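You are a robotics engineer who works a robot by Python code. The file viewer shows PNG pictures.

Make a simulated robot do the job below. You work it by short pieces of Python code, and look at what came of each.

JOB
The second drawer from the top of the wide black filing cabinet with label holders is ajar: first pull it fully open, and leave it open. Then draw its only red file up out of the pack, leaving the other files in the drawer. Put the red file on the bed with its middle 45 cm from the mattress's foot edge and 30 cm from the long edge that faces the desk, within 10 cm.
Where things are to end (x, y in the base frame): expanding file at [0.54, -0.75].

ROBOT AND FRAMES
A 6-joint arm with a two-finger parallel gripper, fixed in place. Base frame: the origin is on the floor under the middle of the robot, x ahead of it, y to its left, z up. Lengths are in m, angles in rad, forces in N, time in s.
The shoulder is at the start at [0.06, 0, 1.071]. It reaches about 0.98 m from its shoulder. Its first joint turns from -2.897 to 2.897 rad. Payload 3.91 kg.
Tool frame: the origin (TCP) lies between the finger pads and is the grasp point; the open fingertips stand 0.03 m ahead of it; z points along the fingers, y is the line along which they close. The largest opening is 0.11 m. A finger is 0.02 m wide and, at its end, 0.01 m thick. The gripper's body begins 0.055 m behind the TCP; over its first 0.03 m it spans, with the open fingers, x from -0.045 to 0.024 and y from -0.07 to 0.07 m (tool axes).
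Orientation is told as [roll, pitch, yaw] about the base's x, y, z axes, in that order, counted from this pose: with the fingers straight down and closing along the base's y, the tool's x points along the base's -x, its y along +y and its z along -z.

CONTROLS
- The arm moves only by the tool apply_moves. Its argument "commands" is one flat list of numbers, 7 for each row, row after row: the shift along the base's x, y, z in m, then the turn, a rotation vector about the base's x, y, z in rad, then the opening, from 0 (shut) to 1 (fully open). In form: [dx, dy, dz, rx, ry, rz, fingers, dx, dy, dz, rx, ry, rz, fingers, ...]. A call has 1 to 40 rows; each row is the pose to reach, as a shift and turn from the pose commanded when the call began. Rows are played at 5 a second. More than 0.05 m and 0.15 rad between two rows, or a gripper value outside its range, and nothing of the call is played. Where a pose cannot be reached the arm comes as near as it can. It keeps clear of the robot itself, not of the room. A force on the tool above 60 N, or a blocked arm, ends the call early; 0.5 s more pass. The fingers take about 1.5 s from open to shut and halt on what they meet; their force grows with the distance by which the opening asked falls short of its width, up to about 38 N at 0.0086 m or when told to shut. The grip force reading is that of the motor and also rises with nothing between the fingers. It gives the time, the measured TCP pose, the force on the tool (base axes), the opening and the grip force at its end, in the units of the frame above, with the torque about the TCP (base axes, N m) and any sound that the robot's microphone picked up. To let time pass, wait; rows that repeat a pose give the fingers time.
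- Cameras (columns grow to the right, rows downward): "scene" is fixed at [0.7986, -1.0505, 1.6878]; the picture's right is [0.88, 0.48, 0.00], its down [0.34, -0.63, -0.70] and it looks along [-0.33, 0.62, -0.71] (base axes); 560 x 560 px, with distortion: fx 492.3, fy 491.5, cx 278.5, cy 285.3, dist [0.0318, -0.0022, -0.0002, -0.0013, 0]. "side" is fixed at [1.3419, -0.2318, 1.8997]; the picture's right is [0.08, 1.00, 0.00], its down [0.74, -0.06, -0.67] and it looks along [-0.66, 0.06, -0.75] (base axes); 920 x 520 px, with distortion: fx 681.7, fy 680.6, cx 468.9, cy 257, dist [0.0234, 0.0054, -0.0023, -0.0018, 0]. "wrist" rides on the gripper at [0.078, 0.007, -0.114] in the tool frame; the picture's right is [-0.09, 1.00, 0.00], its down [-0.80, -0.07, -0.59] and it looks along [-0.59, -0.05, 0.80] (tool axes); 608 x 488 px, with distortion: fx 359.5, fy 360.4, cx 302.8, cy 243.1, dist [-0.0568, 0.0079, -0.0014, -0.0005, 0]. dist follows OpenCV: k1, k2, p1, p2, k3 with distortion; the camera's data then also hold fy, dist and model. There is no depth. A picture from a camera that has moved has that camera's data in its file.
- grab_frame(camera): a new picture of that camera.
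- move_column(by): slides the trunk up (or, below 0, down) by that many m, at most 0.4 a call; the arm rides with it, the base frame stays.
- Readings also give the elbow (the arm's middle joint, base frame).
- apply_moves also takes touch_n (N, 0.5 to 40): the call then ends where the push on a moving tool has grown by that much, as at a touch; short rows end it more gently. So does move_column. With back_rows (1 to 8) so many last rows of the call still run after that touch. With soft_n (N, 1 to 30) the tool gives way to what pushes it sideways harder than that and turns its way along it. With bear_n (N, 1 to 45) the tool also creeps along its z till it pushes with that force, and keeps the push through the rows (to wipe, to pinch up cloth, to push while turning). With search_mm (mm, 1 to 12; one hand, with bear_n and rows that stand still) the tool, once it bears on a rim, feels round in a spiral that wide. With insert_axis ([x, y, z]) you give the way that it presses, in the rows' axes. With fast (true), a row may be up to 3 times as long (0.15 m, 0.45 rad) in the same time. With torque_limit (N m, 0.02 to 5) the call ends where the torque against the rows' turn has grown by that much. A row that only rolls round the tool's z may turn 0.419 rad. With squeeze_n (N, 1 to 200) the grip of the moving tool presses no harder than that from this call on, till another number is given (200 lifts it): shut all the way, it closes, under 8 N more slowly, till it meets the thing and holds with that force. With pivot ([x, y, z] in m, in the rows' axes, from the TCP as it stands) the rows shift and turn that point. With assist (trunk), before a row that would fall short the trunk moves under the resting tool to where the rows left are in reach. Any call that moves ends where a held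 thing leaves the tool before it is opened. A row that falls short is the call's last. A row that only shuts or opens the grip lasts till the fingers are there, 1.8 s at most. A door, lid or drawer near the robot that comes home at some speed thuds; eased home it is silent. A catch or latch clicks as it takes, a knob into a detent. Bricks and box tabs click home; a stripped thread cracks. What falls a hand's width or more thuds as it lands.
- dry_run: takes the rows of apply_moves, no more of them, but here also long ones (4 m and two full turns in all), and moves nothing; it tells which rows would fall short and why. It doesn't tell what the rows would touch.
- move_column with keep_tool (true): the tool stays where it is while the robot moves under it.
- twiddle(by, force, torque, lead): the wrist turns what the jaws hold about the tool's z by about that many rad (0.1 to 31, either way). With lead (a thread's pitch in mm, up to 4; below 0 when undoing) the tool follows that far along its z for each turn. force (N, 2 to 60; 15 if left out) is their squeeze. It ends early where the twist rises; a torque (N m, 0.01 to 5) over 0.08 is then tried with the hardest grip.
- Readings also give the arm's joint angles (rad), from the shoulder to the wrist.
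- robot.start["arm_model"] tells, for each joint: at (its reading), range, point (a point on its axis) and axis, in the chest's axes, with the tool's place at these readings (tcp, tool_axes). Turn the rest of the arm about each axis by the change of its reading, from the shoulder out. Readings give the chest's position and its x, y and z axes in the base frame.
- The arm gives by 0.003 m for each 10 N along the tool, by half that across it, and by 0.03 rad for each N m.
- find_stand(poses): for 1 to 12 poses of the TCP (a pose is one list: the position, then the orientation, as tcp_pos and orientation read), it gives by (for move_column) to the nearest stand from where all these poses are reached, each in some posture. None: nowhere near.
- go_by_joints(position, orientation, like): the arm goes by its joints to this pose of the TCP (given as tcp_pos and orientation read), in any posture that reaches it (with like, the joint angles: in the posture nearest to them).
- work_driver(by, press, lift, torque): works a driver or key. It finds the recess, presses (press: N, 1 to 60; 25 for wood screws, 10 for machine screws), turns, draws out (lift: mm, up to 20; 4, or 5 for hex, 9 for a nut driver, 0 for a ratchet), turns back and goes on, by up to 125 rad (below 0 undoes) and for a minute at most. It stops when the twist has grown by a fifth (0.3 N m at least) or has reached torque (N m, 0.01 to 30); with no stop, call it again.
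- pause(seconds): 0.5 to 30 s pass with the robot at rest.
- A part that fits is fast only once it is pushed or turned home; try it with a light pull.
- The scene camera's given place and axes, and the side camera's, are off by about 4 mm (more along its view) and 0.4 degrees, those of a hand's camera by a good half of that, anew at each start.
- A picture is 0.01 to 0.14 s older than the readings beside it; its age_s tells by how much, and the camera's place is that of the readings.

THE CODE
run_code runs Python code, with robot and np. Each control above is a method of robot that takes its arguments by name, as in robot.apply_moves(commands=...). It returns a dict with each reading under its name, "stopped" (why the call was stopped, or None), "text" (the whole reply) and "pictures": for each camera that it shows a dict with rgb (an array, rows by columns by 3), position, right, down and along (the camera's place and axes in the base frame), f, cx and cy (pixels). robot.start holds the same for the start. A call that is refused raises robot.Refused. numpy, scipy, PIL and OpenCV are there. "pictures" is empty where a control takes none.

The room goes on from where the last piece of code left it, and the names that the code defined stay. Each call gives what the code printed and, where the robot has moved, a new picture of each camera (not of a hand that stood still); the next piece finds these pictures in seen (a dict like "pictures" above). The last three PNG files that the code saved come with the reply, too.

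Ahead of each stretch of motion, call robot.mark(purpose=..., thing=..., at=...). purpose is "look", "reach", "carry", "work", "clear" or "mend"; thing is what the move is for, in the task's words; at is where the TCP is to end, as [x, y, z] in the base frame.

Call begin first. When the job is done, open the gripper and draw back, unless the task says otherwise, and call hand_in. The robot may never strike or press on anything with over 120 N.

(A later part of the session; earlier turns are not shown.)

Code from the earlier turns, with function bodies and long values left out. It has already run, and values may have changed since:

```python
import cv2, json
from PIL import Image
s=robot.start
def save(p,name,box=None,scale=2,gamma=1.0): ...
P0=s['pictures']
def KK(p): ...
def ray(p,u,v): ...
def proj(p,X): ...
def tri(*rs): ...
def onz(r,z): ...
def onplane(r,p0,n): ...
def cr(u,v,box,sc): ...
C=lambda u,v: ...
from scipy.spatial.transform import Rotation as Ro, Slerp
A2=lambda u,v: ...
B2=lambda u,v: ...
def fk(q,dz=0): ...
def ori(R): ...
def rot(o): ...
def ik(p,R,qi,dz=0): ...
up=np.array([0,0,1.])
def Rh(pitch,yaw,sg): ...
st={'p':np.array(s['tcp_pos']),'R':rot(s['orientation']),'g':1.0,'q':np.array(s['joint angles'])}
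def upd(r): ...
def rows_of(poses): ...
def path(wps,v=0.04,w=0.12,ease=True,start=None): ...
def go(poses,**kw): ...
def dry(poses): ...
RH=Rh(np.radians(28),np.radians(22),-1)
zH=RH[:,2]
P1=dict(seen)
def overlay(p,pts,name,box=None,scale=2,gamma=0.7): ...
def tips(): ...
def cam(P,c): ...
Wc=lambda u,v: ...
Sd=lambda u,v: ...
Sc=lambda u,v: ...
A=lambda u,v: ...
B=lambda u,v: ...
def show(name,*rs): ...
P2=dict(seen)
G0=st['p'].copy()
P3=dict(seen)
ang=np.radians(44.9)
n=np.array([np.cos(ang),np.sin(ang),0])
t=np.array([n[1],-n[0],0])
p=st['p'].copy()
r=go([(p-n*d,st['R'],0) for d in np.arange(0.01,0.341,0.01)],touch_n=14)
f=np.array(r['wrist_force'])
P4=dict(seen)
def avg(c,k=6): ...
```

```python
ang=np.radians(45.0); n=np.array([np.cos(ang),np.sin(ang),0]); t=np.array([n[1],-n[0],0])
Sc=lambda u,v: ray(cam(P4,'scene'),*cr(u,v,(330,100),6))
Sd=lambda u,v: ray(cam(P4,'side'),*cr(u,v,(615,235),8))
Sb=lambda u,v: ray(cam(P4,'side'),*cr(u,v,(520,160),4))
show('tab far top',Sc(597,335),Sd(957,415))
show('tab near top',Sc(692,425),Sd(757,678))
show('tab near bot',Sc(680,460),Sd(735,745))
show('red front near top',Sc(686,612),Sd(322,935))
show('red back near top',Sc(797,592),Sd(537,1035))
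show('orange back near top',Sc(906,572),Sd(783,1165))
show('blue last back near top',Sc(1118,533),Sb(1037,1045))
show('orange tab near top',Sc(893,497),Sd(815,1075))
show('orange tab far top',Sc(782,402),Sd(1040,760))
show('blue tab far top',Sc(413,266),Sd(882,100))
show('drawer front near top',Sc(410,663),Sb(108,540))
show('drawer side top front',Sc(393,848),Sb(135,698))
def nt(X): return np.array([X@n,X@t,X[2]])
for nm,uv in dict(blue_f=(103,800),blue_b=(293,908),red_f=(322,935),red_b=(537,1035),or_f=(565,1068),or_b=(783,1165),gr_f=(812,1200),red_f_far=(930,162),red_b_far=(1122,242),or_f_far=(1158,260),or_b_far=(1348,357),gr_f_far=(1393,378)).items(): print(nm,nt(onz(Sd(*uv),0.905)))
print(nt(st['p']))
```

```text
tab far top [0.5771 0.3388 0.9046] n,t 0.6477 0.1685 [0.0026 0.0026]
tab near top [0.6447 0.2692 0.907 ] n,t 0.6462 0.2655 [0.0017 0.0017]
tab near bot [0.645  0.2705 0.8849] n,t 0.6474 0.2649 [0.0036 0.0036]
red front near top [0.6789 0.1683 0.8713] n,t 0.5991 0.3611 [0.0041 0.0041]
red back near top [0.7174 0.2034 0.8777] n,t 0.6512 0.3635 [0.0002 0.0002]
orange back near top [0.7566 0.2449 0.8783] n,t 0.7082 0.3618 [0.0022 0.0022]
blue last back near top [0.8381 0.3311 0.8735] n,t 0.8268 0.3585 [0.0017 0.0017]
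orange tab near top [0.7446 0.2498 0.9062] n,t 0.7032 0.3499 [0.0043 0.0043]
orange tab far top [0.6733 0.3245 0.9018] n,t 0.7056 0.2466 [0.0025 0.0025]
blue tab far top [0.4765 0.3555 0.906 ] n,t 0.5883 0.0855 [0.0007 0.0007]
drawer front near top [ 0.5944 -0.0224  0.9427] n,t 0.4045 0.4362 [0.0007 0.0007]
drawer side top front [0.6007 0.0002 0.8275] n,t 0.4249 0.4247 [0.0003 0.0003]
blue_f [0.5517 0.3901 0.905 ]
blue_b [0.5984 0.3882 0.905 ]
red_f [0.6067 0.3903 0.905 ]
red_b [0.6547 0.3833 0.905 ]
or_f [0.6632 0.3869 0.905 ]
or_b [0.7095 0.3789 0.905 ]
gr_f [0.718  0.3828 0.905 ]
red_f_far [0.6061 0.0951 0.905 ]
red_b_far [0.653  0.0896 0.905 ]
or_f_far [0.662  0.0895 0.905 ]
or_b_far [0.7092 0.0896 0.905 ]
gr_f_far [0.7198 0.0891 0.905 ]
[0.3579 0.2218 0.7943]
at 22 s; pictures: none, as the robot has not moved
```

```python
def NT(a,b,z): return a*n+b*t+z*up
RD=np.stack([-t,n,-up],1); print(np.linalg.det(RD),ori(RD))
def mix(Ra,Rb,f): return Slerp([0,1],Ro.from_matrix([Ra,Rb]))(f).as_matrix()
p=st['p'].copy()
w1=(p-zH*0.03,RH,0.26)
pa=path([w1,(NT(0.335,0.245,0.90),mix(RH,RD,0.45),0.35),(NT(0.375,0.24,1.0),mix(RH,RD,0.8),0.42),(NT(0.48,0.225,1.02),RD,0.45),(NT(0.627,0.214,0.975),RD,0.45)],v=0.035)
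q=st['q']
for p_,R_,g_ in pa:
    q,e=ik(p_,R_,q); tp=np.array([nt(p_+R_@np.array([x,sg*(g_*0.055+0.012),0.03])) for x in(-.01,.01) for sg in(1,-1)])
    bd=np.array([nt(p_+R_@np.array([x,0.07,-0.055])) for x in(-.045,.024)])
    print(nt(p_),q.round(2),round(e,3),'tip',tp[tp[:,0].argmax()][[0,2]],'body',bd[bd[:,0].argmax()][[0,2]])
print(robot.dry_run(commands=rows_of(pa))['text'])
```

```text
1.0 [ 0.      0.     -0.7854]
[0.3488 0.2259 0.7979] [ 0.27  1.02  0.    2.4   1.77  1.16 -1.67] 0.0 tip [0.3843 0.7974] body [0.352  0.8757]
[0.333  0.2337 0.8098] [ 0.32  0.97  0.    2.42  1.72  1.13 -1.65] 0.0 tip [0.3734 0.8177] body [0.3373 0.8879]
[0.3314 0.2365 0.8284] [ 0.29  0.85  0.    2.47  1.76  1.01 -1.57] 0.0 tip [0.3732 0.8327] body [0.3432 0.9079]
[0.3314 0.2393 0.8492] [ 0.25  0.72  0.    2.51  1.77  0.88 -1.45] 0.0 tip [0.3741 0.8495] body [0.3507 0.929 ]
[0.3326 0.242  0.8718] [ 0.2   0.59  0.    2.53  1.73  0.75 -1.29] 0.0 tip [0.3759 0.8682] body [0.3596 0.9511]
[0.3346 0.2446 0.8961] [ 0.14  0.46  0.    2.52  1.62  0.61 -1.05] 0.0 tip [0.3782 0.8883] body [0.3692 0.9739]
[0.3397 0.2457 0.9262] [ 0.07  0.33  0.    2.5   1.35  0.5  -0.65] 0.0 tip [0.3831 0.9142] body [0.3817 1.0015]
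[0.3509 0.2441 0.9623] [-0.02  0.22  0.    2.44  0.9   0.46 -0.09] 0.0 tip [0.3937 0.9461] body [0.4    1.0344]
[0.3663 0.2413 0.9918] [-0.11  0.17  0.    2.36  0.5   0.52  0.42] 0.0 tip [0.4081 0.9714] body [0.4222 1.0598]
[0.3864 0.2384 1.0051] [-0.19  0.18  0.    2.27  0.27  0.6   0.73] 0.0 tip [0.4269 0.9814] body [0.4474 1.0692]
[0.4198 0.2333 1.0138] [-0.28  0.23  0.    2.16  0.14  0.68  0.94] 0.0 tip [0.459  0.9876] body [0.4844 1.0745]
[0.4587 0.2276 1.0191] [-0.35  0.3   0.    2.02  0.04  0.78  1.1 ] 0.0 tip [0.4964 0.9904] body [0.5268 1.0763]
[0.4939 0.2235 1.0196] [-0.4   0.38  0.    1.91  0.    0.86  1.19] 0.0 tip [0.5306 0.9896] body [0.5639 1.0746]
[0.5274 0.2202 1.0153] [-0.43  0.45  0.    1.81  0.    0.89  1.22] 0.0 tip [0.5641 0.9853] body [0.5974 1.0703]
[0.5608 0.2175 1.0063] [-0.46  0.52  0.    1.71  0.    0.91  1.25] 0.0 tip [0.5975 0.9763] body [0.6308 1.0613]
[0.594  0.2154 0.9928] [-0.48  0.61  0.    1.6   0.    0.93  1.27] 0.0 tip [0.6307 0.9628] body [0.664  1.0478]
[0.6188 0.2143 0.9799] [-0.5   0.67  0.    1.52  0.    0.95  1.28] 0.0 tip [0.6555 0.9499] body [0.6888 1.0349]
[0.627 0.214 0.975] [-0.5   0.7   0.    1.49  0.    0.96  1.29] 0.0 tip [0.6638 0.945 ] body [0.697 1.03 ]
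every row is in reach
at 22 s; pictures: scene, wrist, side
```

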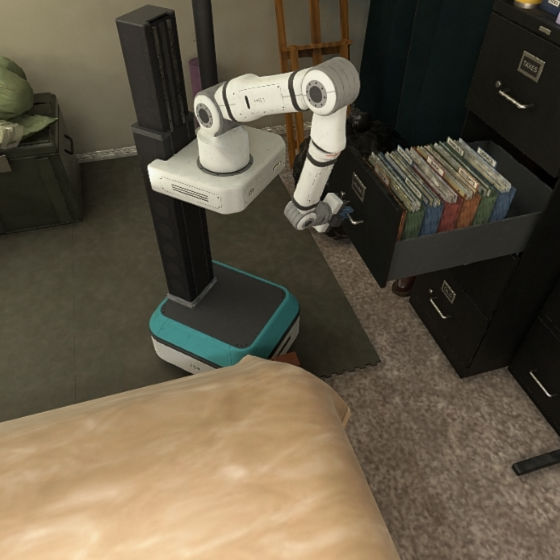

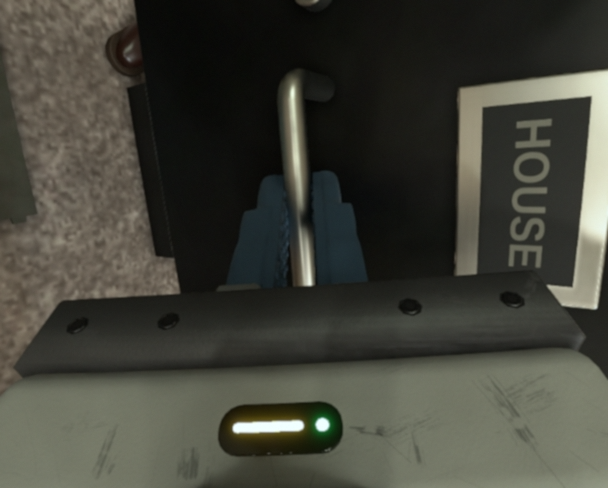

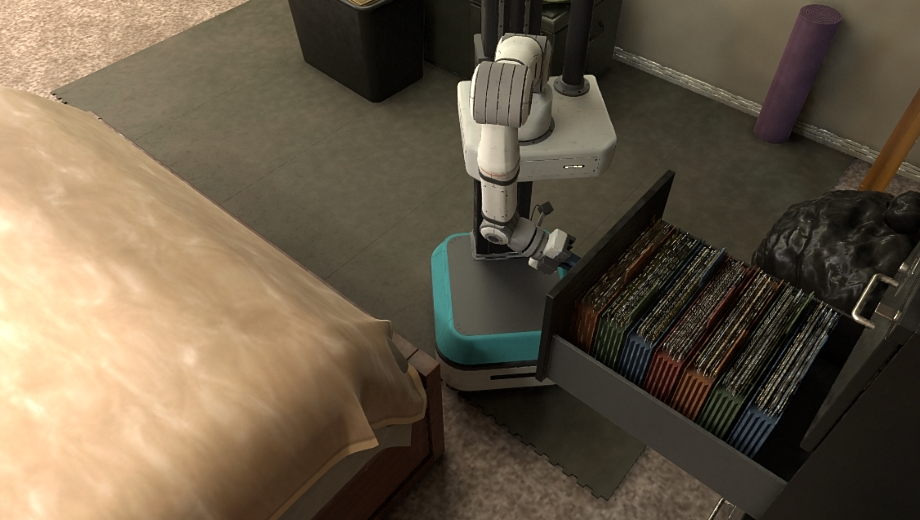

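```python
p=st['p'].copy()
robot.mark(purpose='clear',thing='handle of the second drawer from the top',at=(p-zH*0.035).tolist())
r=go([(p,st['R'],0.21)]+[(p-zH*d,st['R'],0.23) for d in (0.008,0.022,0.035)])
pa=path([(NT(0.333,0.248,0.90),mix(RH,RD,0.45),0.23),(NT(0.36,0.243,1.0),mix(RH,RD,0.8),0.25),(NT(0.48,0.225,1.02),RD,0.38),(NT(0.627,0.214,0.965),RD,0.46)],v=0.03)
d=robot.dry_run(commands=rows_of(pa))['text'];print(d)
if d.startswith('every') and not r['stopped']:
    robot.mark(purpose='reach',thing='red file',at=NT(0.627,0.214,0.88).tolist())
    r=go(pa)
```

```text
time_s: 23.7
tcp_pos: [0.3986, 0.0637, 0.809]
orientation: [1.114, 0.176, -0.433]
wrist_force: [-0.9, 0.9, -0.1]
torque: [-0.01, 0.0, -0.01]
opening: 0.0258
finger_force: 0.0
joint angles: [0.374, 0.998, 0.0, 2.41, 1.672, 1.131, -1.67]
elbow: [0.3916, -0.1322, 1.258]
joints allow a turn about the tool's z of: [4.538, -1.222]
trunk travel left (down, up): [-0.496, 0.114]
chest position: [-0.0005, -0.0007, 1.0802]
chest axes: [[1.0, 0.0001, -0.0002], [-0.0001, 1.0, 0.0001], [0.0002, -0.0001, 1.0]]
every row is in reach
time_s: 28.3
tcp_pos: [0.5949, 0.2942, 0.9641]
orientation: [0.002, -0.001, -0.789]
wrist_force: [0.5, -0.1, -0.1]
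torque: [0.01, -0.06, 0.0]
opening: 0.0507
finger_force: 0.0
joint angles: [-0.503, 0.712, 0.0, 1.492, 0.0, 0.935, 1.292]
elbow: [0.3136, 0.1402, 1.3481]
joints allow a turn about the tool's z of: [1.571, -4.189]
trunk travel left (down, up): [-0.496, 0.114]
chest position: [-0.0004, -0.0005, 1.0802]
chest axes: [[1.0, 0.0, -0.0002], [0.0, 1.0, -0.0001], [0.0002, 0.0001, 1.0]]
at 28 s; pictures: scene, wrist, side
```

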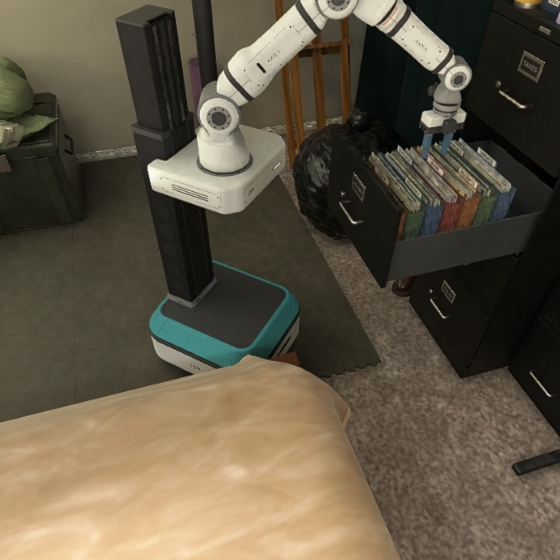

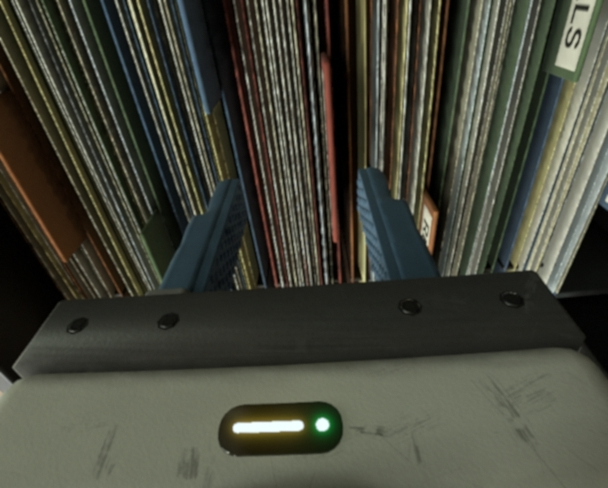

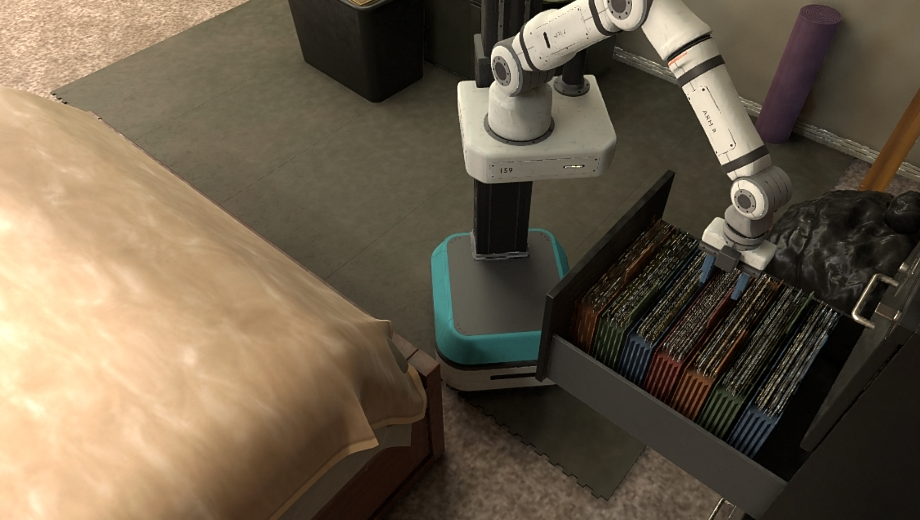

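```python
P5={c:avg(c,5) for c in ('wrist','side','scene')}
overlay(cam(P5,'wrist'),tips(),'a.png',(160,0,460,300),5,0.55)
def rect(p,z,n0,n1,t0,t1,res=0.0002,gamma=0.55):
    nn,tt=np.meshgrid(np.arange(n0,n1,res),np.arange(t0,t1,res))
    X=nn[...,None]*n+tt[...,None]*t+z*up
    X=X.reshape(-1,3)-p['position']; x=X@p['right']/(X@p['along']); y=X@p['down']/(X@p['along'])
    k1,k2,p1,p2,k3=p['dist']; r2=x*x+y*y; k=1+k1*r2+k2*r2*r2
    u=p['f']*(x*k+2*p1*x*y+p2*(r2+2*x*x))+p['cx']; v=p['fy']*(y*k+p1*(r2+2*y*y)+2*p2*x*y)+p['cy']
    im=cv2.remap(p['rgb'],u.reshape(nn.shape).astype(np.float32),v.reshape(nn.shape).astype(np.float32),cv2.INTER_CUBIC)
    im=np.ascontiguousarray((255*(im/255.)**gamma).astype(np.uint8))
    for a in np.arange(np.ceil(n0*100)/100,n1,0.01):
        x=int(round((a-n0)/res)); cv2.line(im,(x,0),(x,15),(0,255,0),1); cv2.putText(im,'%d'%round(a*100),(x-10,30),0,0.45,(0,255,0),1)
    for a in np.arange(np.ceil(t0*100)/100,t1,0.02):
        y=int(round((a-t0)/res)); cv2.putText(im,'-%d'%round(a*100),(0,y+4),0,0.45,(0,255,0),1)
    return im
Image.fromarray(rect(cam(P5,'wrist'),0.878,0.53,0.72,0.15,0.32,0.00015)).save('b.png')
overlay(cam(P5,'side'),tips(),'c.png',(660,230,780,350),10,0.6)
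print(nt(P5['wrist']['position']),nt(st['p']))
```

```text
[0.6348 0.1353 1.0805] [0.6287 0.2126 0.9641]
at 28 s; pictures: a.png, b.png, c.png
```

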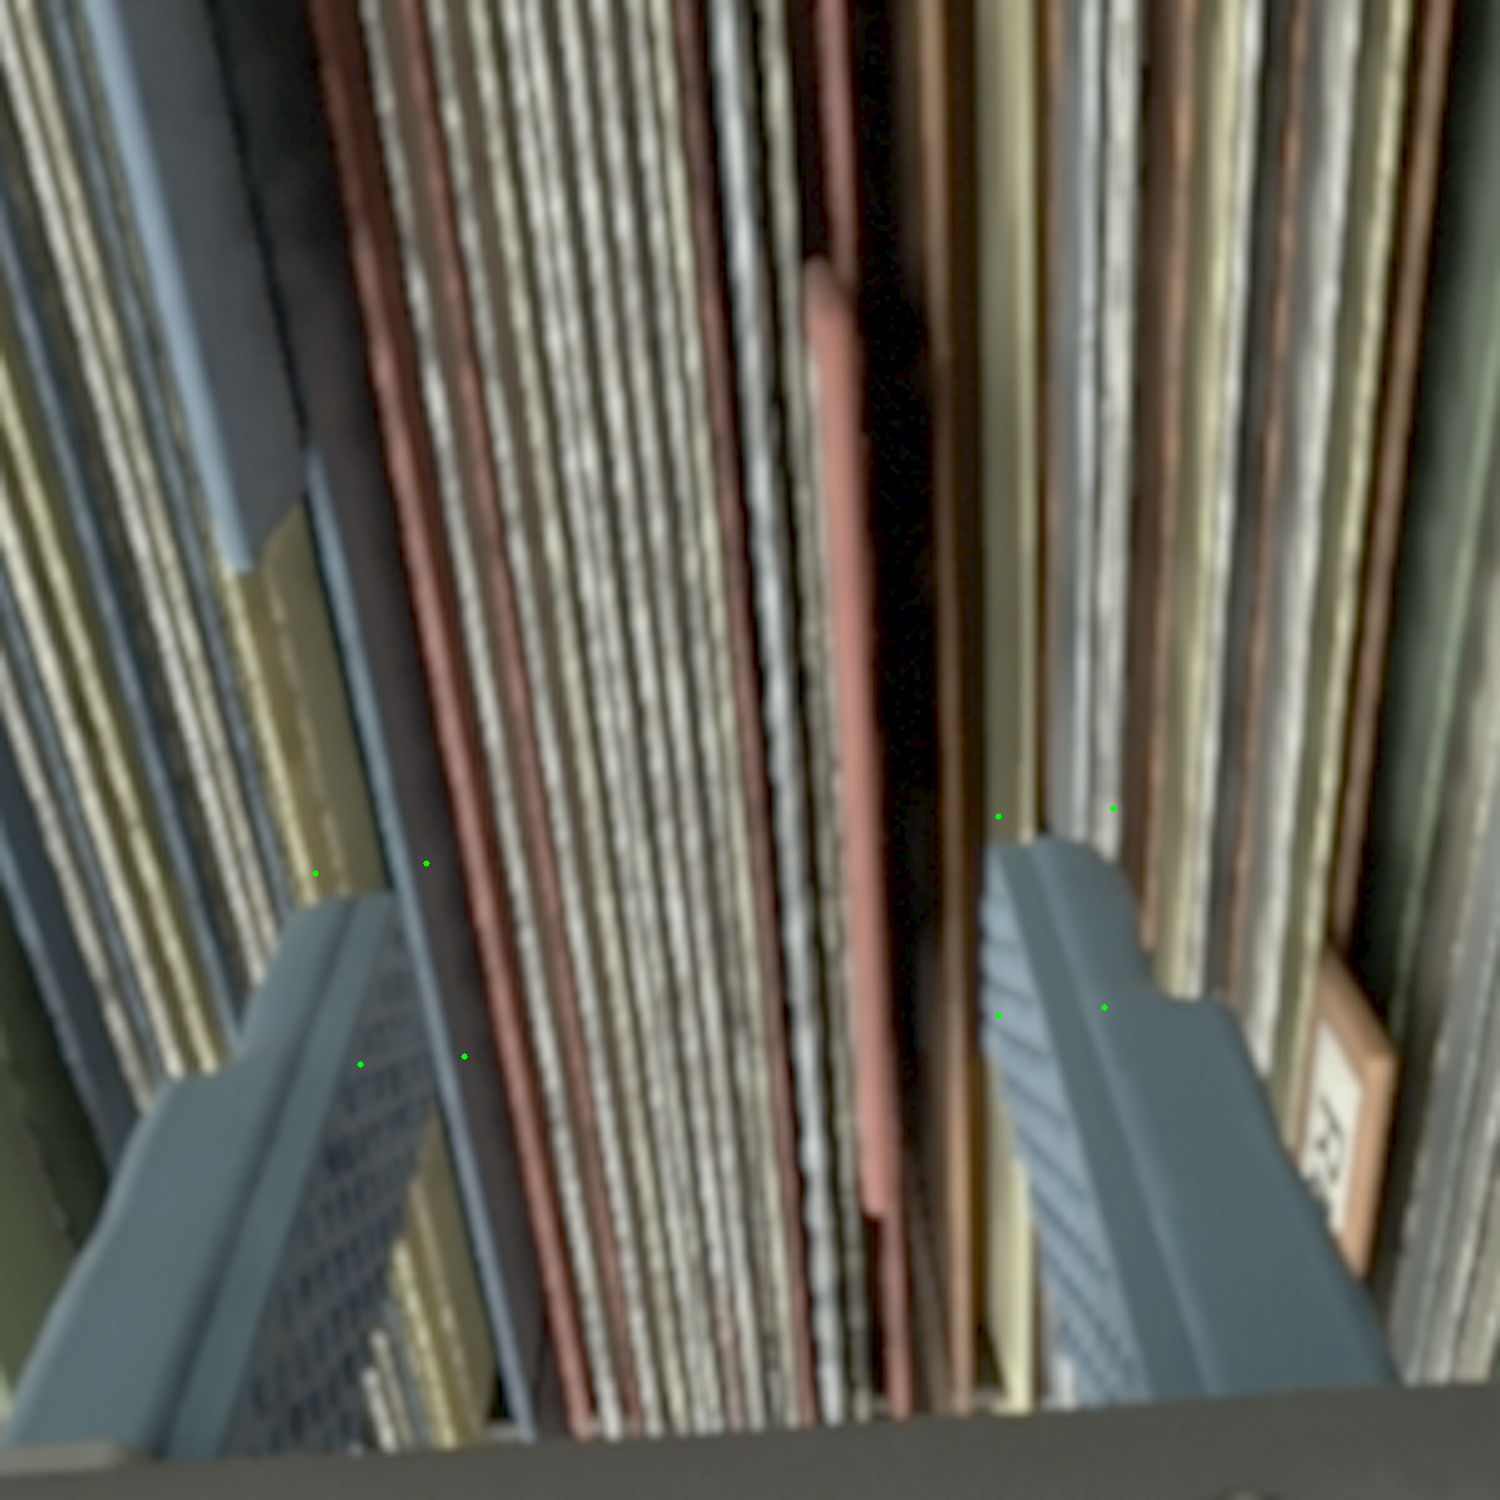

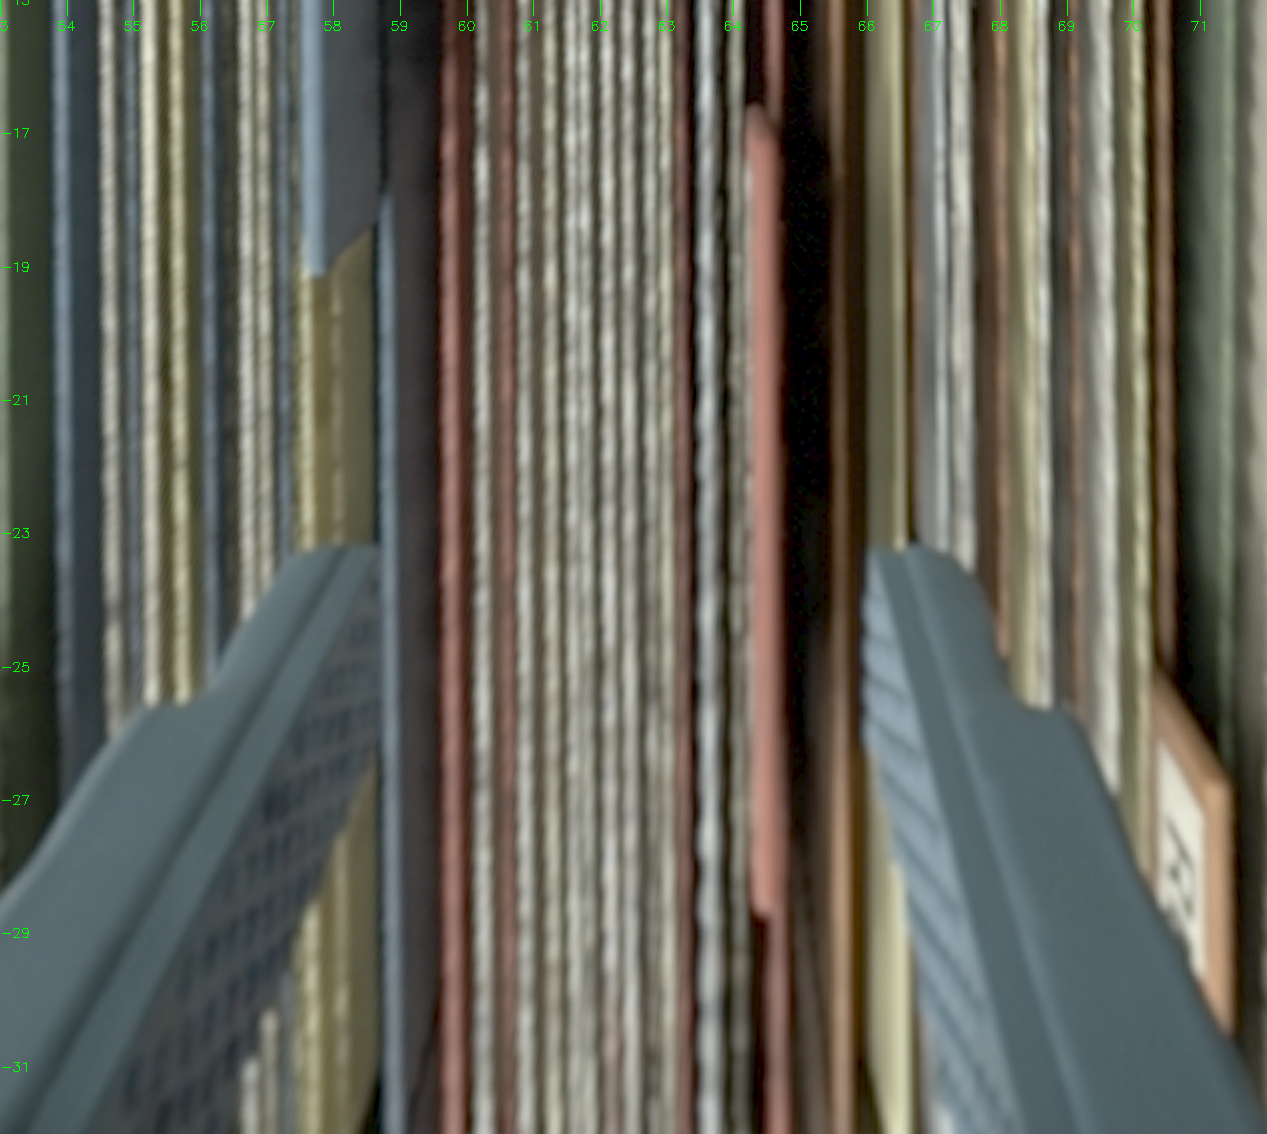

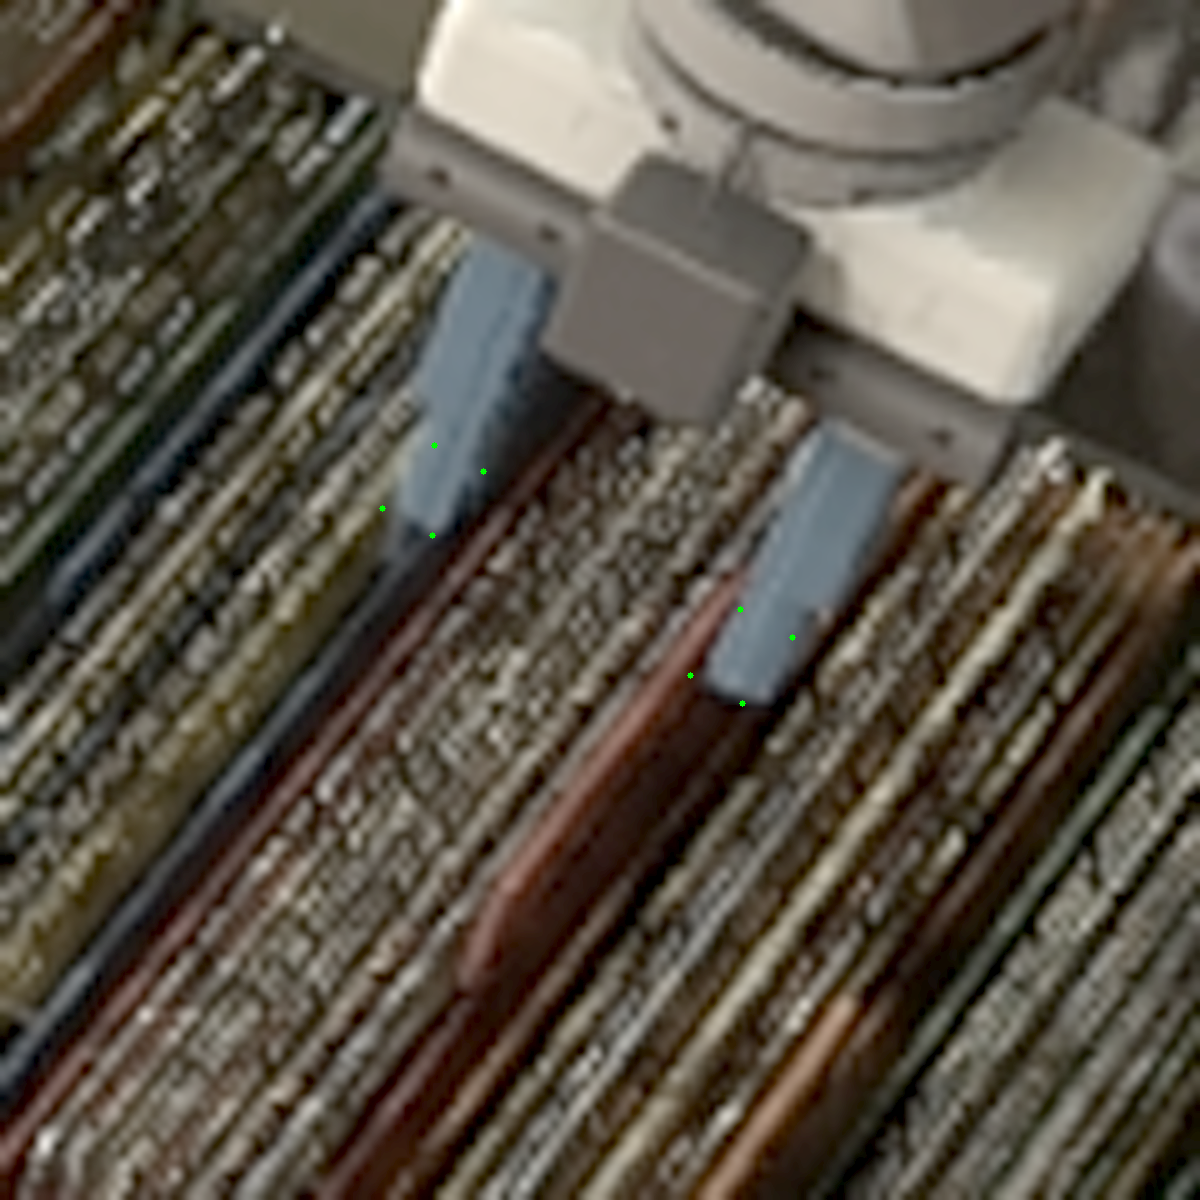

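```python
g=robot.grab_frame(camera='wrist'); print(g.keys()); print(g['text'])
Wc=lambda u,v: ray(cam(P5,'wrist'),*cr(u,v,(160,0),5))
show('tab far',Wc(820,262),Sc(597,335)); show('tab near',Wc(875,1215),Sc(692,425))
show('tab far',Wc(820,262),Sd(957,415)); show('tab near',Wc(875,1215),Sd(757,678))
show('orange tab far',Wc(1385,1055),Sc(782,402),Sd(1040,760))
show('blue tab near',Wc(240,572),Sd(690,350))
```

```text
dict_keys(['stopped', 'text', 'taken', 'pictures'])
taken
tab far [0.5739 0.3404 0.9004] n,t 0.6465 0.1651 [0.0046 0.0046]
tab near [0.6427 0.2679 0.9085] n,t 0.6439 0.265 [0.0011 0.0011]
tab far [0.5703 0.341  0.9012] n,t 0.6444 0.1622 [0.0018 0.0018]
tab near [0.6443 0.2676 0.9054] n,t 0.6448 0.2664 [0.0018 0.0018]
orange tab far [0.6742 0.3215 0.904 ] n,t 0.7041 0.2494 [0.0013 0.0025 0.0032]
blue tab near [0.5453 0.2844 0.9025] n,t 0.5867 0.1844 [0.0024 0.0024]
at 28 s; pictures: none, as the robot has not moved
```

```python
CAMT=rot(s['orientation']).T@(P0['wrist']['position']-np.array(s['tcp_pos']))
CAMR=rot(s['orientation']).T@np.stack([P0['wrist'][k] for k in('right','down','along')],1)
def settle():
    w=robot.grab_frame(camera='wrist')['pictures']['wrist']
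    R=Ro.from_matrix(np.stack([w[k] for k in('right','down','along')],1)@CAMR.T).as_matrix()
    p=w['position']-R@CAMT
    return p,R
p,R=settle(); print(CAMT,nt(p),nt(st['p']),ori(R))
for PP,pp_ in ((P1,[0.6838,0.3544,0.8011]),(P2,[0.7079,0.3926,0.7928]),(P3,[0.5947,0.2807,0.7945]),(P4,[0.4099,0.0962,0.7943]),(seen,st['p'])):
    w=PP['wrist'];R=Ro.from_matrix(np.stack([w[k] for k in('right','down','along')],1)@CAMR.T).as_matrix(); print(w['position']-R@CAMT-pp_)
```

```text
[ 0.0769  0.0075 -0.1144] [0.6272 0.212  0.966 ] [0.6287 0.2126 0.9641] [ 0.0026  0.0007 -0.7902]
[-0.0024  0.0007  0.0008]
[-0.0018  0.0021  0.0014]
[-0.0032 -0.0011 -0.0012]
[-0.0021  0.0001 -0.0013]
[-0.0015 -0.0006  0.0019]
at 28 s; pictures: none, as the robot has not moved
```

```python
st['p']=NT(0.627,0.213,0.965); st['R']=RD.copy()
def go(poses,**kw):
    r=robot.apply_moves(commands=rows_of(poses),**kw); upd(r); st['g']=poses[-1][2]; print(r['text'])
    if not r['stopped'] and np.linalg.norm(st['p']-poses[-1][0])<0.005: st['p']=poses[-1][0].copy(); st['R']=poses[-1][1].copy()
    return r
GT=NT(0.643,0.215,0.911)
robot.mark(purpose='reach',thing='red file',at=GT.tolist())
r=go(path([(NT(0.643,0.215,0.947),RD,0.16)],v=0.006))
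r=go([(NT(0.643,0.215,z),RD,0.16) for z in np.linspace(0.942,0.911,7)],touch_n=3)
print(nt(np.array(r['tcp_pos'])))
```

```text
time_s: 30.2
tcp_pos: [0.6081, 0.3036, 0.9463]
orientation: [0.001, -0.001, -0.789]
wrist_force: [-0.2, 0.6, -0.4]
torque: [-0.03, 0.01, 0.0]
opening: 0.017
finger_force: 0.0
joint angles: [-0.506, 0.77, 0.0, 1.435, 0.0, 0.935, 1.295]
elbow: [0.3288, 0.1449, 1.3312]
joints allow a turn about the tool's z of: [1.571, -4.189]
trunk travel left (down, up): [-0.496, 0.114]
chest position: [-0.0005, -0.0005, 1.0802]
chest axes: [[1.0, 0.0, -0.0002], [0.0, 1.0, -0.0001], [0.0002, 0.0001, 1.0]]
time_s: 32.3
tcp_pos: [0.6088, 0.3045, 0.9177]
orientation: [0.001, -0.001, -0.789]
wrist_force: [-0.5, 0.2, 1.2]
torque: [-0.02, -0.01, -0.02]
opening: 0.0171
finger_force: 0.8
joint angles: [-0.508, 0.812, 0.0, 1.445, 0.0, 0.885, 1.297]
elbow: [0.3371, 0.1515, 1.319]
joints allow a turn about the tool's z of: [1.571, -4.189]
trunk travel left (down, up): [-0.496, 0.114]
chest position: [-0.0006, -0.0006, 1.0801]
chest axes: [[1.0, 0.0, -0.0001], [0.0, 1.0, 0.0], [0.0001, 0.0, 1.0]]
stopped in row 7: the force on the tool changed by as much as was asked; the commanded pose now lies on the row's line, as far along as the tool got
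[0.6458 0.2152 0.9177]
at 32 s; pictures: scene, wrist, side
```

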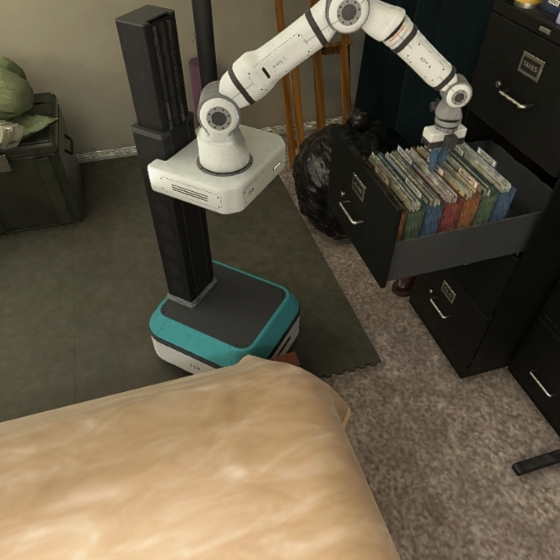

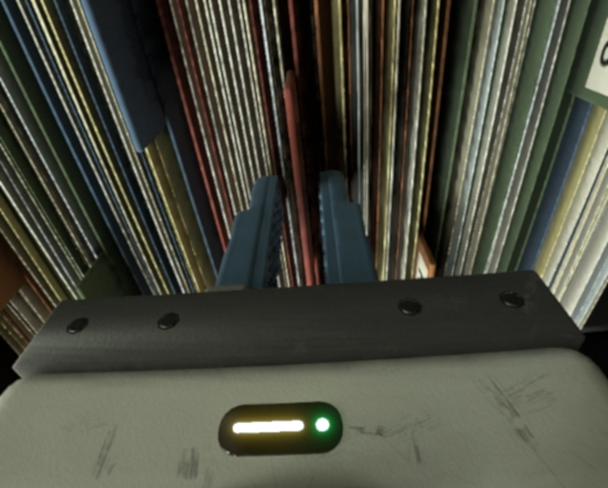

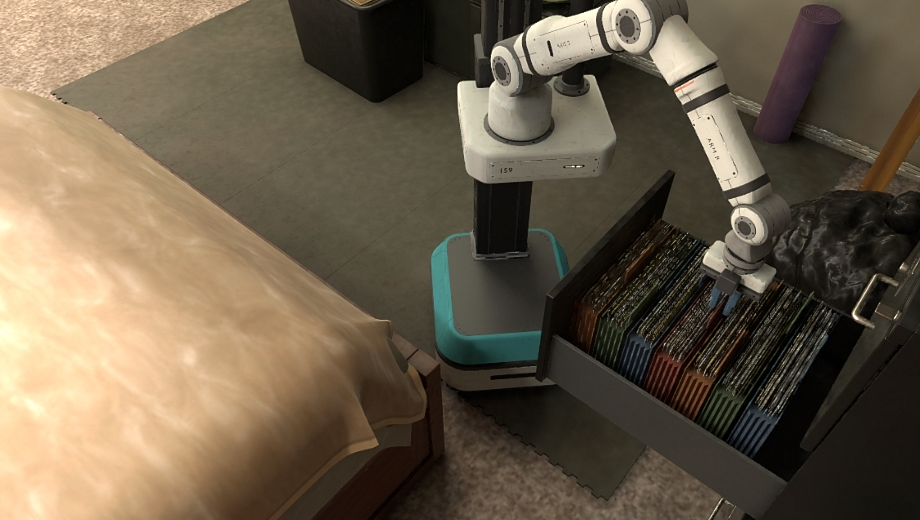

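```python
P6={c:avg(c,5) for c in ('wrist','side','scene')}
overlay(cam(P6,'wrist'),[],'a.png',(180,40,420,300),5,0.55)
overlay(cam(P6,'scene'),[],'b.png',(400,120,490,210),12,0.55)
print(nt(P6['wrist']['position']))
```

```text
[0.6511 0.1368 1.033 ]
at 32 s; pictures: a.png, b.png
```

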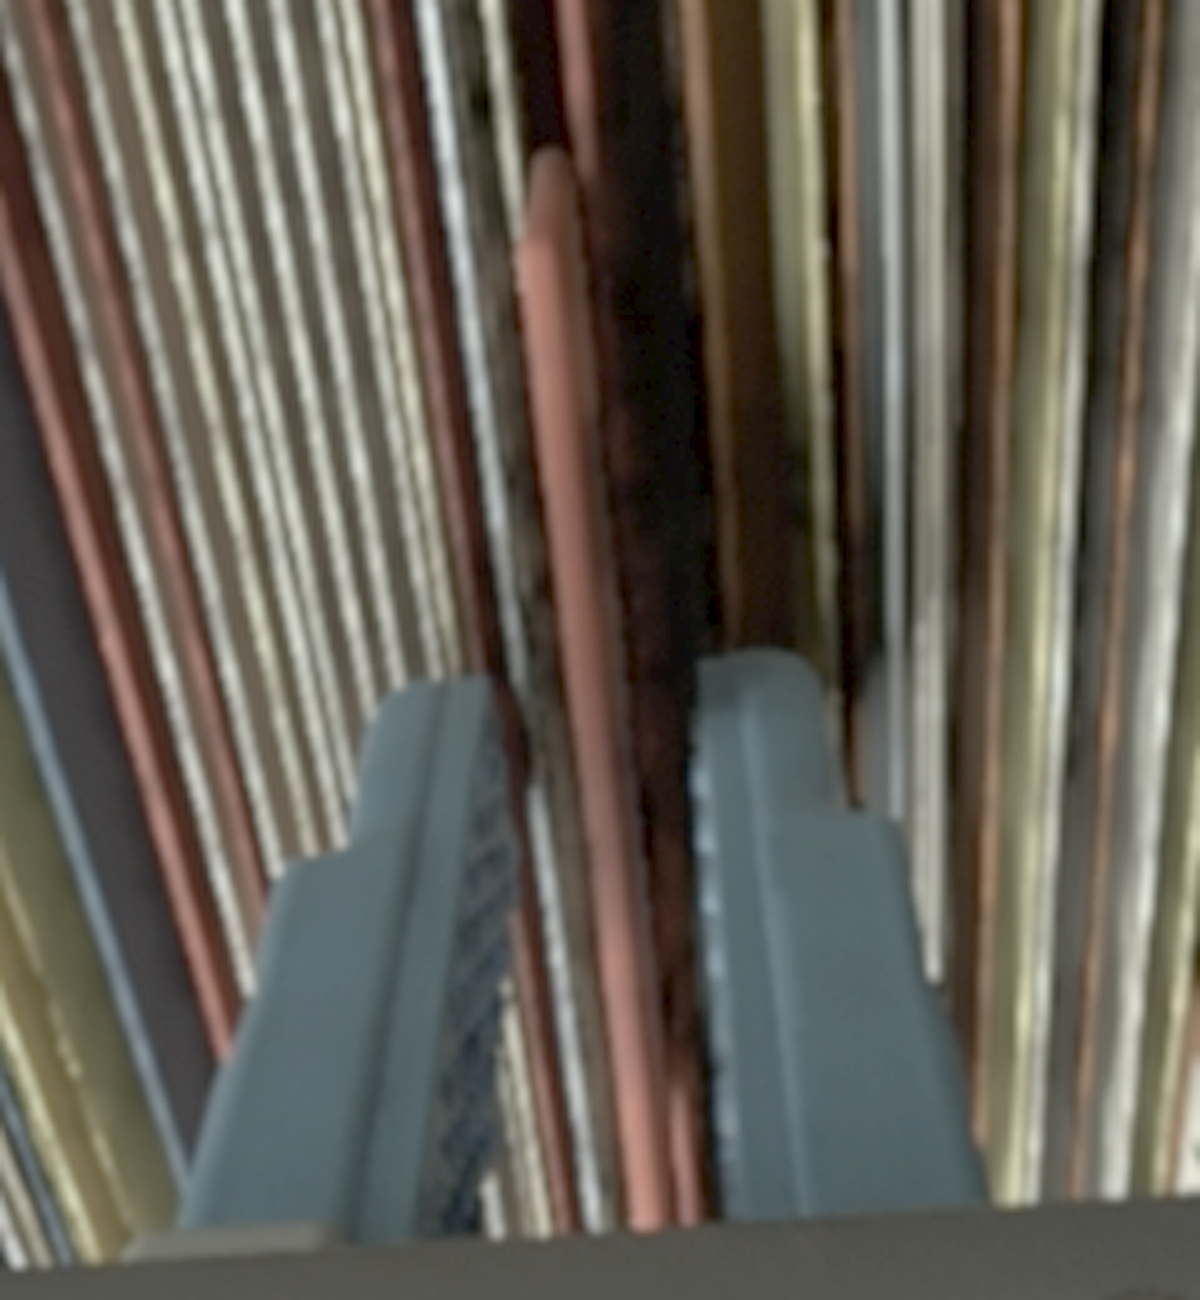

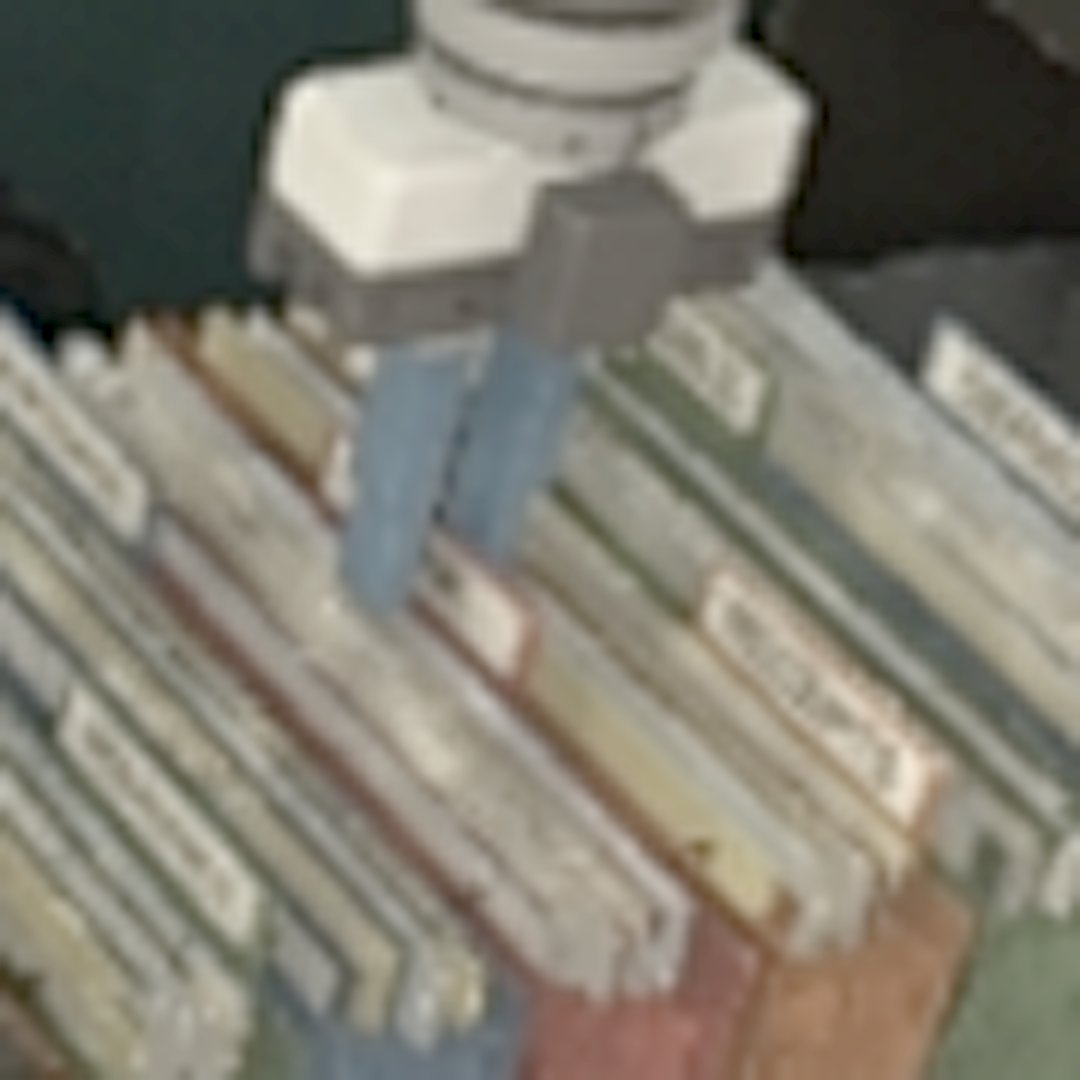

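```python
st['p']=NT(0.643,0.215,0.918); st['R']=RD.copy()
r=go([(st['p']+up*0.0005,RD,0)])
robot.mark(purpose='carry',thing='red file: draw it up out of the pack',at=NT(0.643,0.215,1.21).tolist())
r=go(path([(NT(0.643,0.215,0.958),RD,0)],v=0.01))
```

```text
time_s: 32.8
tcp_pos: [0.608, 0.3034, 0.9185]
orientation: [0.0, 0.001, -0.787]
wrist_force: [0.5, 0.4, 1.3]
torque: [0.02, 0.02, 0.04]
opening: 0.0027
finger_force: 38.3
joint angles: [-0.508, 0.812, 0.0, 1.443, 0.0, 0.887, 1.295]
elbow: [0.3371, 0.1515, 1.319]
joints allow a turn about the tool's z of: [1.571, -4.189]
trunk travel left (down, up): [-0.496, 0.114]
chest position: [-0.0006, -0.0005, 1.0802]
chest axes: [[1.0, 0.0, -0.0001], [0.0, 1.0, -0.0001], [0.0001, 0.0001, 1.0]]
time_s: 34.3
tcp_pos: [0.6095, 0.3045, 0.9571]
orientation: [0.002, 0.0, -0.788]
wrist_force: [-0.7, 0.4, -4.5]
torque: [0.08, -0.03, 0.02]
opening: 0.0027
finger_force: 37.9
joint angles: [-0.506, 0.757, 0.0, 1.428, 0.002, 0.955, 1.295]
elbow: [0.3248, 0.1449, 1.3321]
joints allow a turn about the tool's z of: [1.571, -4.189]
trunk travel left (down, up): [-0.496, 0.114]
chest position: [-0.0003, -0.0004, 1.0802]
chest axes: [[1.0, 0.0, -0.0004], [0.0, 1.0, -0.0002], [0.0004, 0.0002, 1.0]]
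at 34 s; pictures: scene, wrist, side
```

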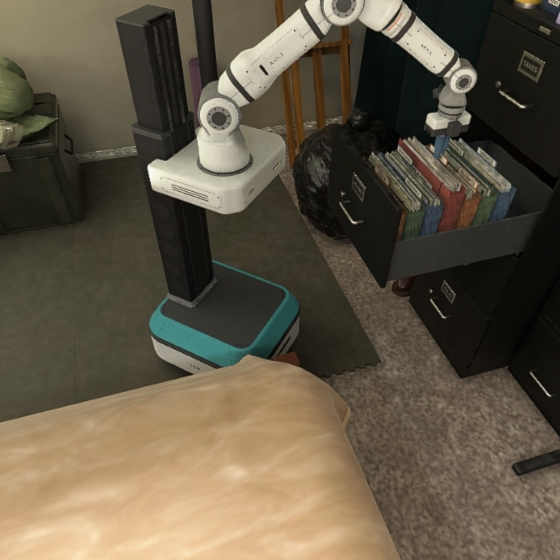

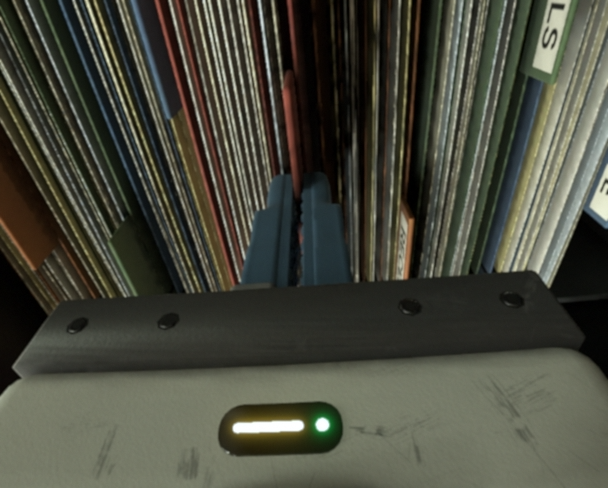

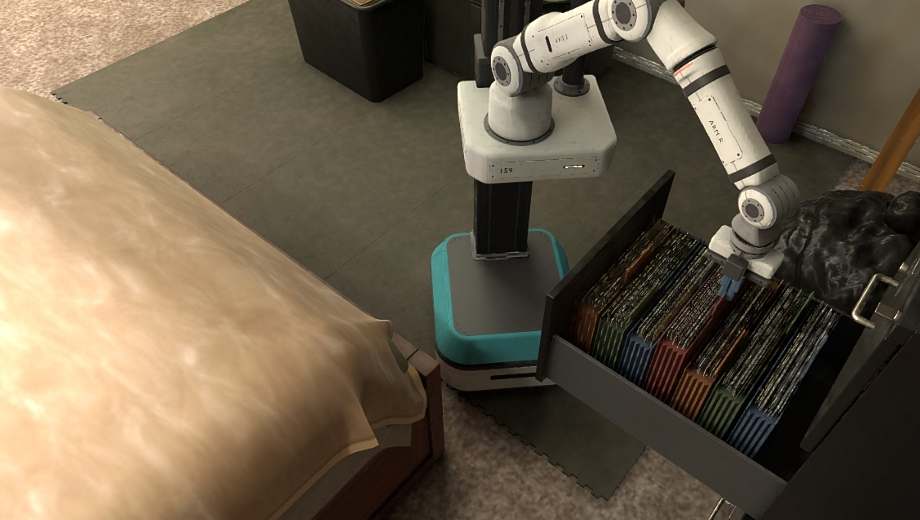

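```python
P7=dict(seen)
def hp(im):
    g=im.astype(np.float32)[...,2]; return cv2.GaussianBlur(g,(0,0),1.5)-cv2.GaussianBlur(g,(0,0),10)
def ncc(a,b): a=a-a.mean();b=b-b.mean(); return (a*b).sum()/np.sqrt((a*a).sum()*(b*b).sum()+1e-9)
T=np.array([0.54,-0.75,0]);print(nt(T))
for (cn,ct) in ((-0.148,0.912),(-0.148,0.8),(-0.148,0.68),(-0.02,0.8),(-0.28,0.8),(-0.02,0.95),(-0.4,0.7)):
    sc=[]
    zs=np.arange(0.4,0.8,0.005)
    for z in zs:
        a=hp(rect(P0['scene'],z,cn-.13,cn+.13,ct-.13,ct+.13,0.002,1))[25:-25,25:-25]; b=hp(rect(P0['side'],z,cn-.13,cn+.13,ct-.13,ct+.13,0.002,1))[25:-25,25:-25]
        sc.append(ncc(a,b))
    print(cn,ct,zs[np.argmax(sc)].round(3),round(max(sc),2))
zb=zs[np.argmax(sc)]
ims=[rect(P0[c],zb,-0.6,0.4,0.3,1.3,0.0015,1.3) for c in('scene','side')]
Image.fromarray(np.hstack(ims)).save('a.png')
```

```text
[-0.1485  0.9122  0.    ]
-0.148 0.912 0.75 0.97
-0.148 0.8 0.745 0.97
-0.148 0.68 0.545 0.93
-0.02 0.8 0.745 0.97
-0.28 0.8 0.75 0.99
-0.02 0.95 0.755 0.96
-0.4 0.7 0.625 0.95
at 34 s; pictures: a.png
```

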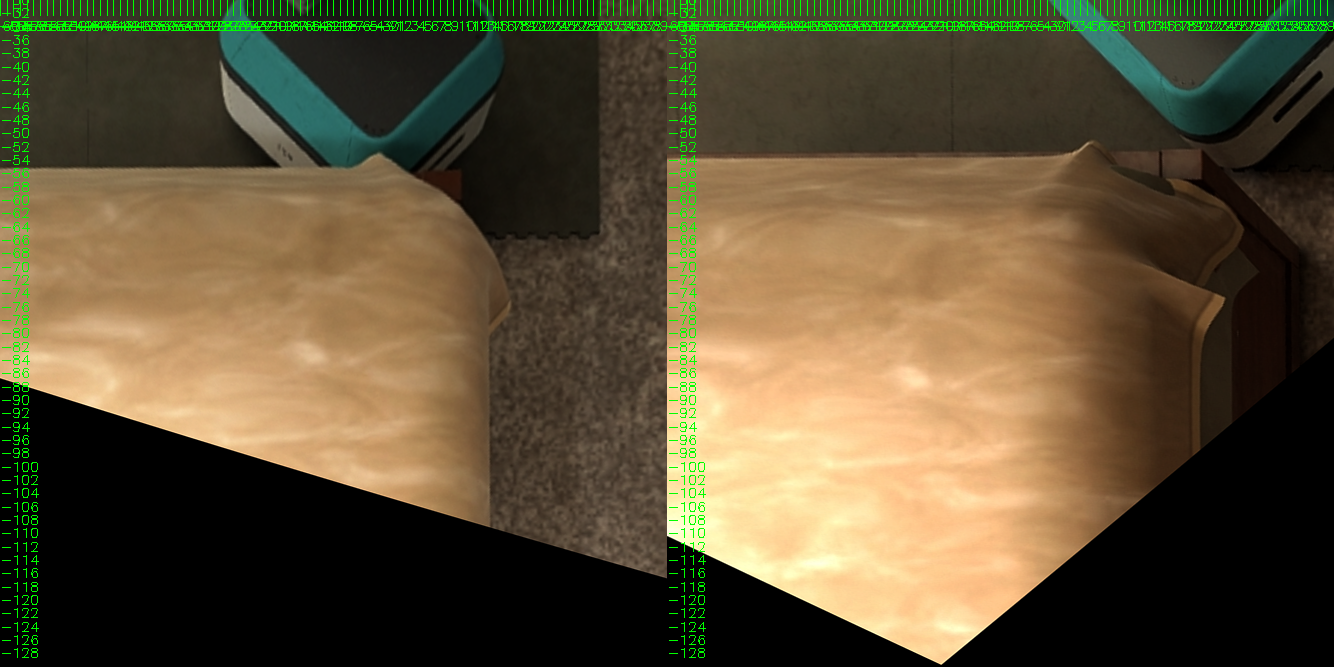

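```python
def rect0(p,z,n0,n1,t0,t1,res):
    nn,tt=np.meshgrid(np.arange(n0,n1,res),np.arange(t0,t1,res))
    X=(nn[...,None]*n+tt[...,None]*t+z*up).reshape(-1,3)-p['position']; x=X@p['right']/(X@p['along']); y=X@p['down']/(X@p['along'])
    k1,k2,p1,p2,k3=p['dist']; r2=x*x+y*y; k=1+k1*r2+k2*r2*r2
    u=p['f']*(x*k+2*p1*x*y+p2*(r2+2*x*x))+p['cx']; v=p['fy']*(y*k+p1*(r2+2*y*y)+2*p2*x*y)+p['cy']
    return cv2.remap(p['rgb'],u.reshape(nn.shape).astype(np.float32),v.reshape(nn.shape).astype(np.float32),cv2.INTER_CUBIC,borderMode=cv2.BORDER_REPLICATE)
for (cn,ct) in ((-0.148,0.912),(-0.148,0.8),(-0.148,0.68),(-0.02,0.8),(-0.28,0.8),(-0.02,0.95),(-0.4,0.7),(-0.15,0.6)):
    sc=[]
    zs=np.arange(0.4,0.7,0.005)
    for z in zs:
        a=hp(rect0(P0['scene'],z,cn-.13,cn+.13,ct-.13,ct+.13,0.002))[30:-30,30:-30]; b=hp(rect0(P0['side'],z,cn-.13,cn+.13,ct-.13,ct+.13,0.002))[30:-30,30:-30]
        sc.append(ncc(a,b))
    print(cn,ct,zs[np.argmax(sc)].round(3),round(max(sc),2))
ims=[rect0(P0[c],0.54,-0.6,0.4,0.3,1.3,0.0015) for c in('scene','side')]
for im in ims:
    f=lambda a,b:(int((a+0.6)/0.0015),int((b-0.3)/0.0015))
    cv2.circle(im,f(-0.1485,0.9122),4,(0,0,255),-1); cv2.line(im,f(-0.6,0.4622),f(0.1515,0.4622),(0,255,0)); cv2.line(im,f(0.1515,1.3),f(0.1515,0.4622),(0,255,0))
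Image.fromarray(np.hstack(ims)).save('a.png')
```

```text
-0.148 0.912 0.4 0.33
-0.148 0.8 0.645 0.06
-0.148 0.68 0.535 0.29
-0.02 0.8 0.55 0.1
-0.28 0.8 0.58 0.42
-0.02 0.95 0.48 0.1
-0.4 0.7 0.515 0.26
-0.15 0.6 0.595 0.42
at 34 s; pictures: a.png
```

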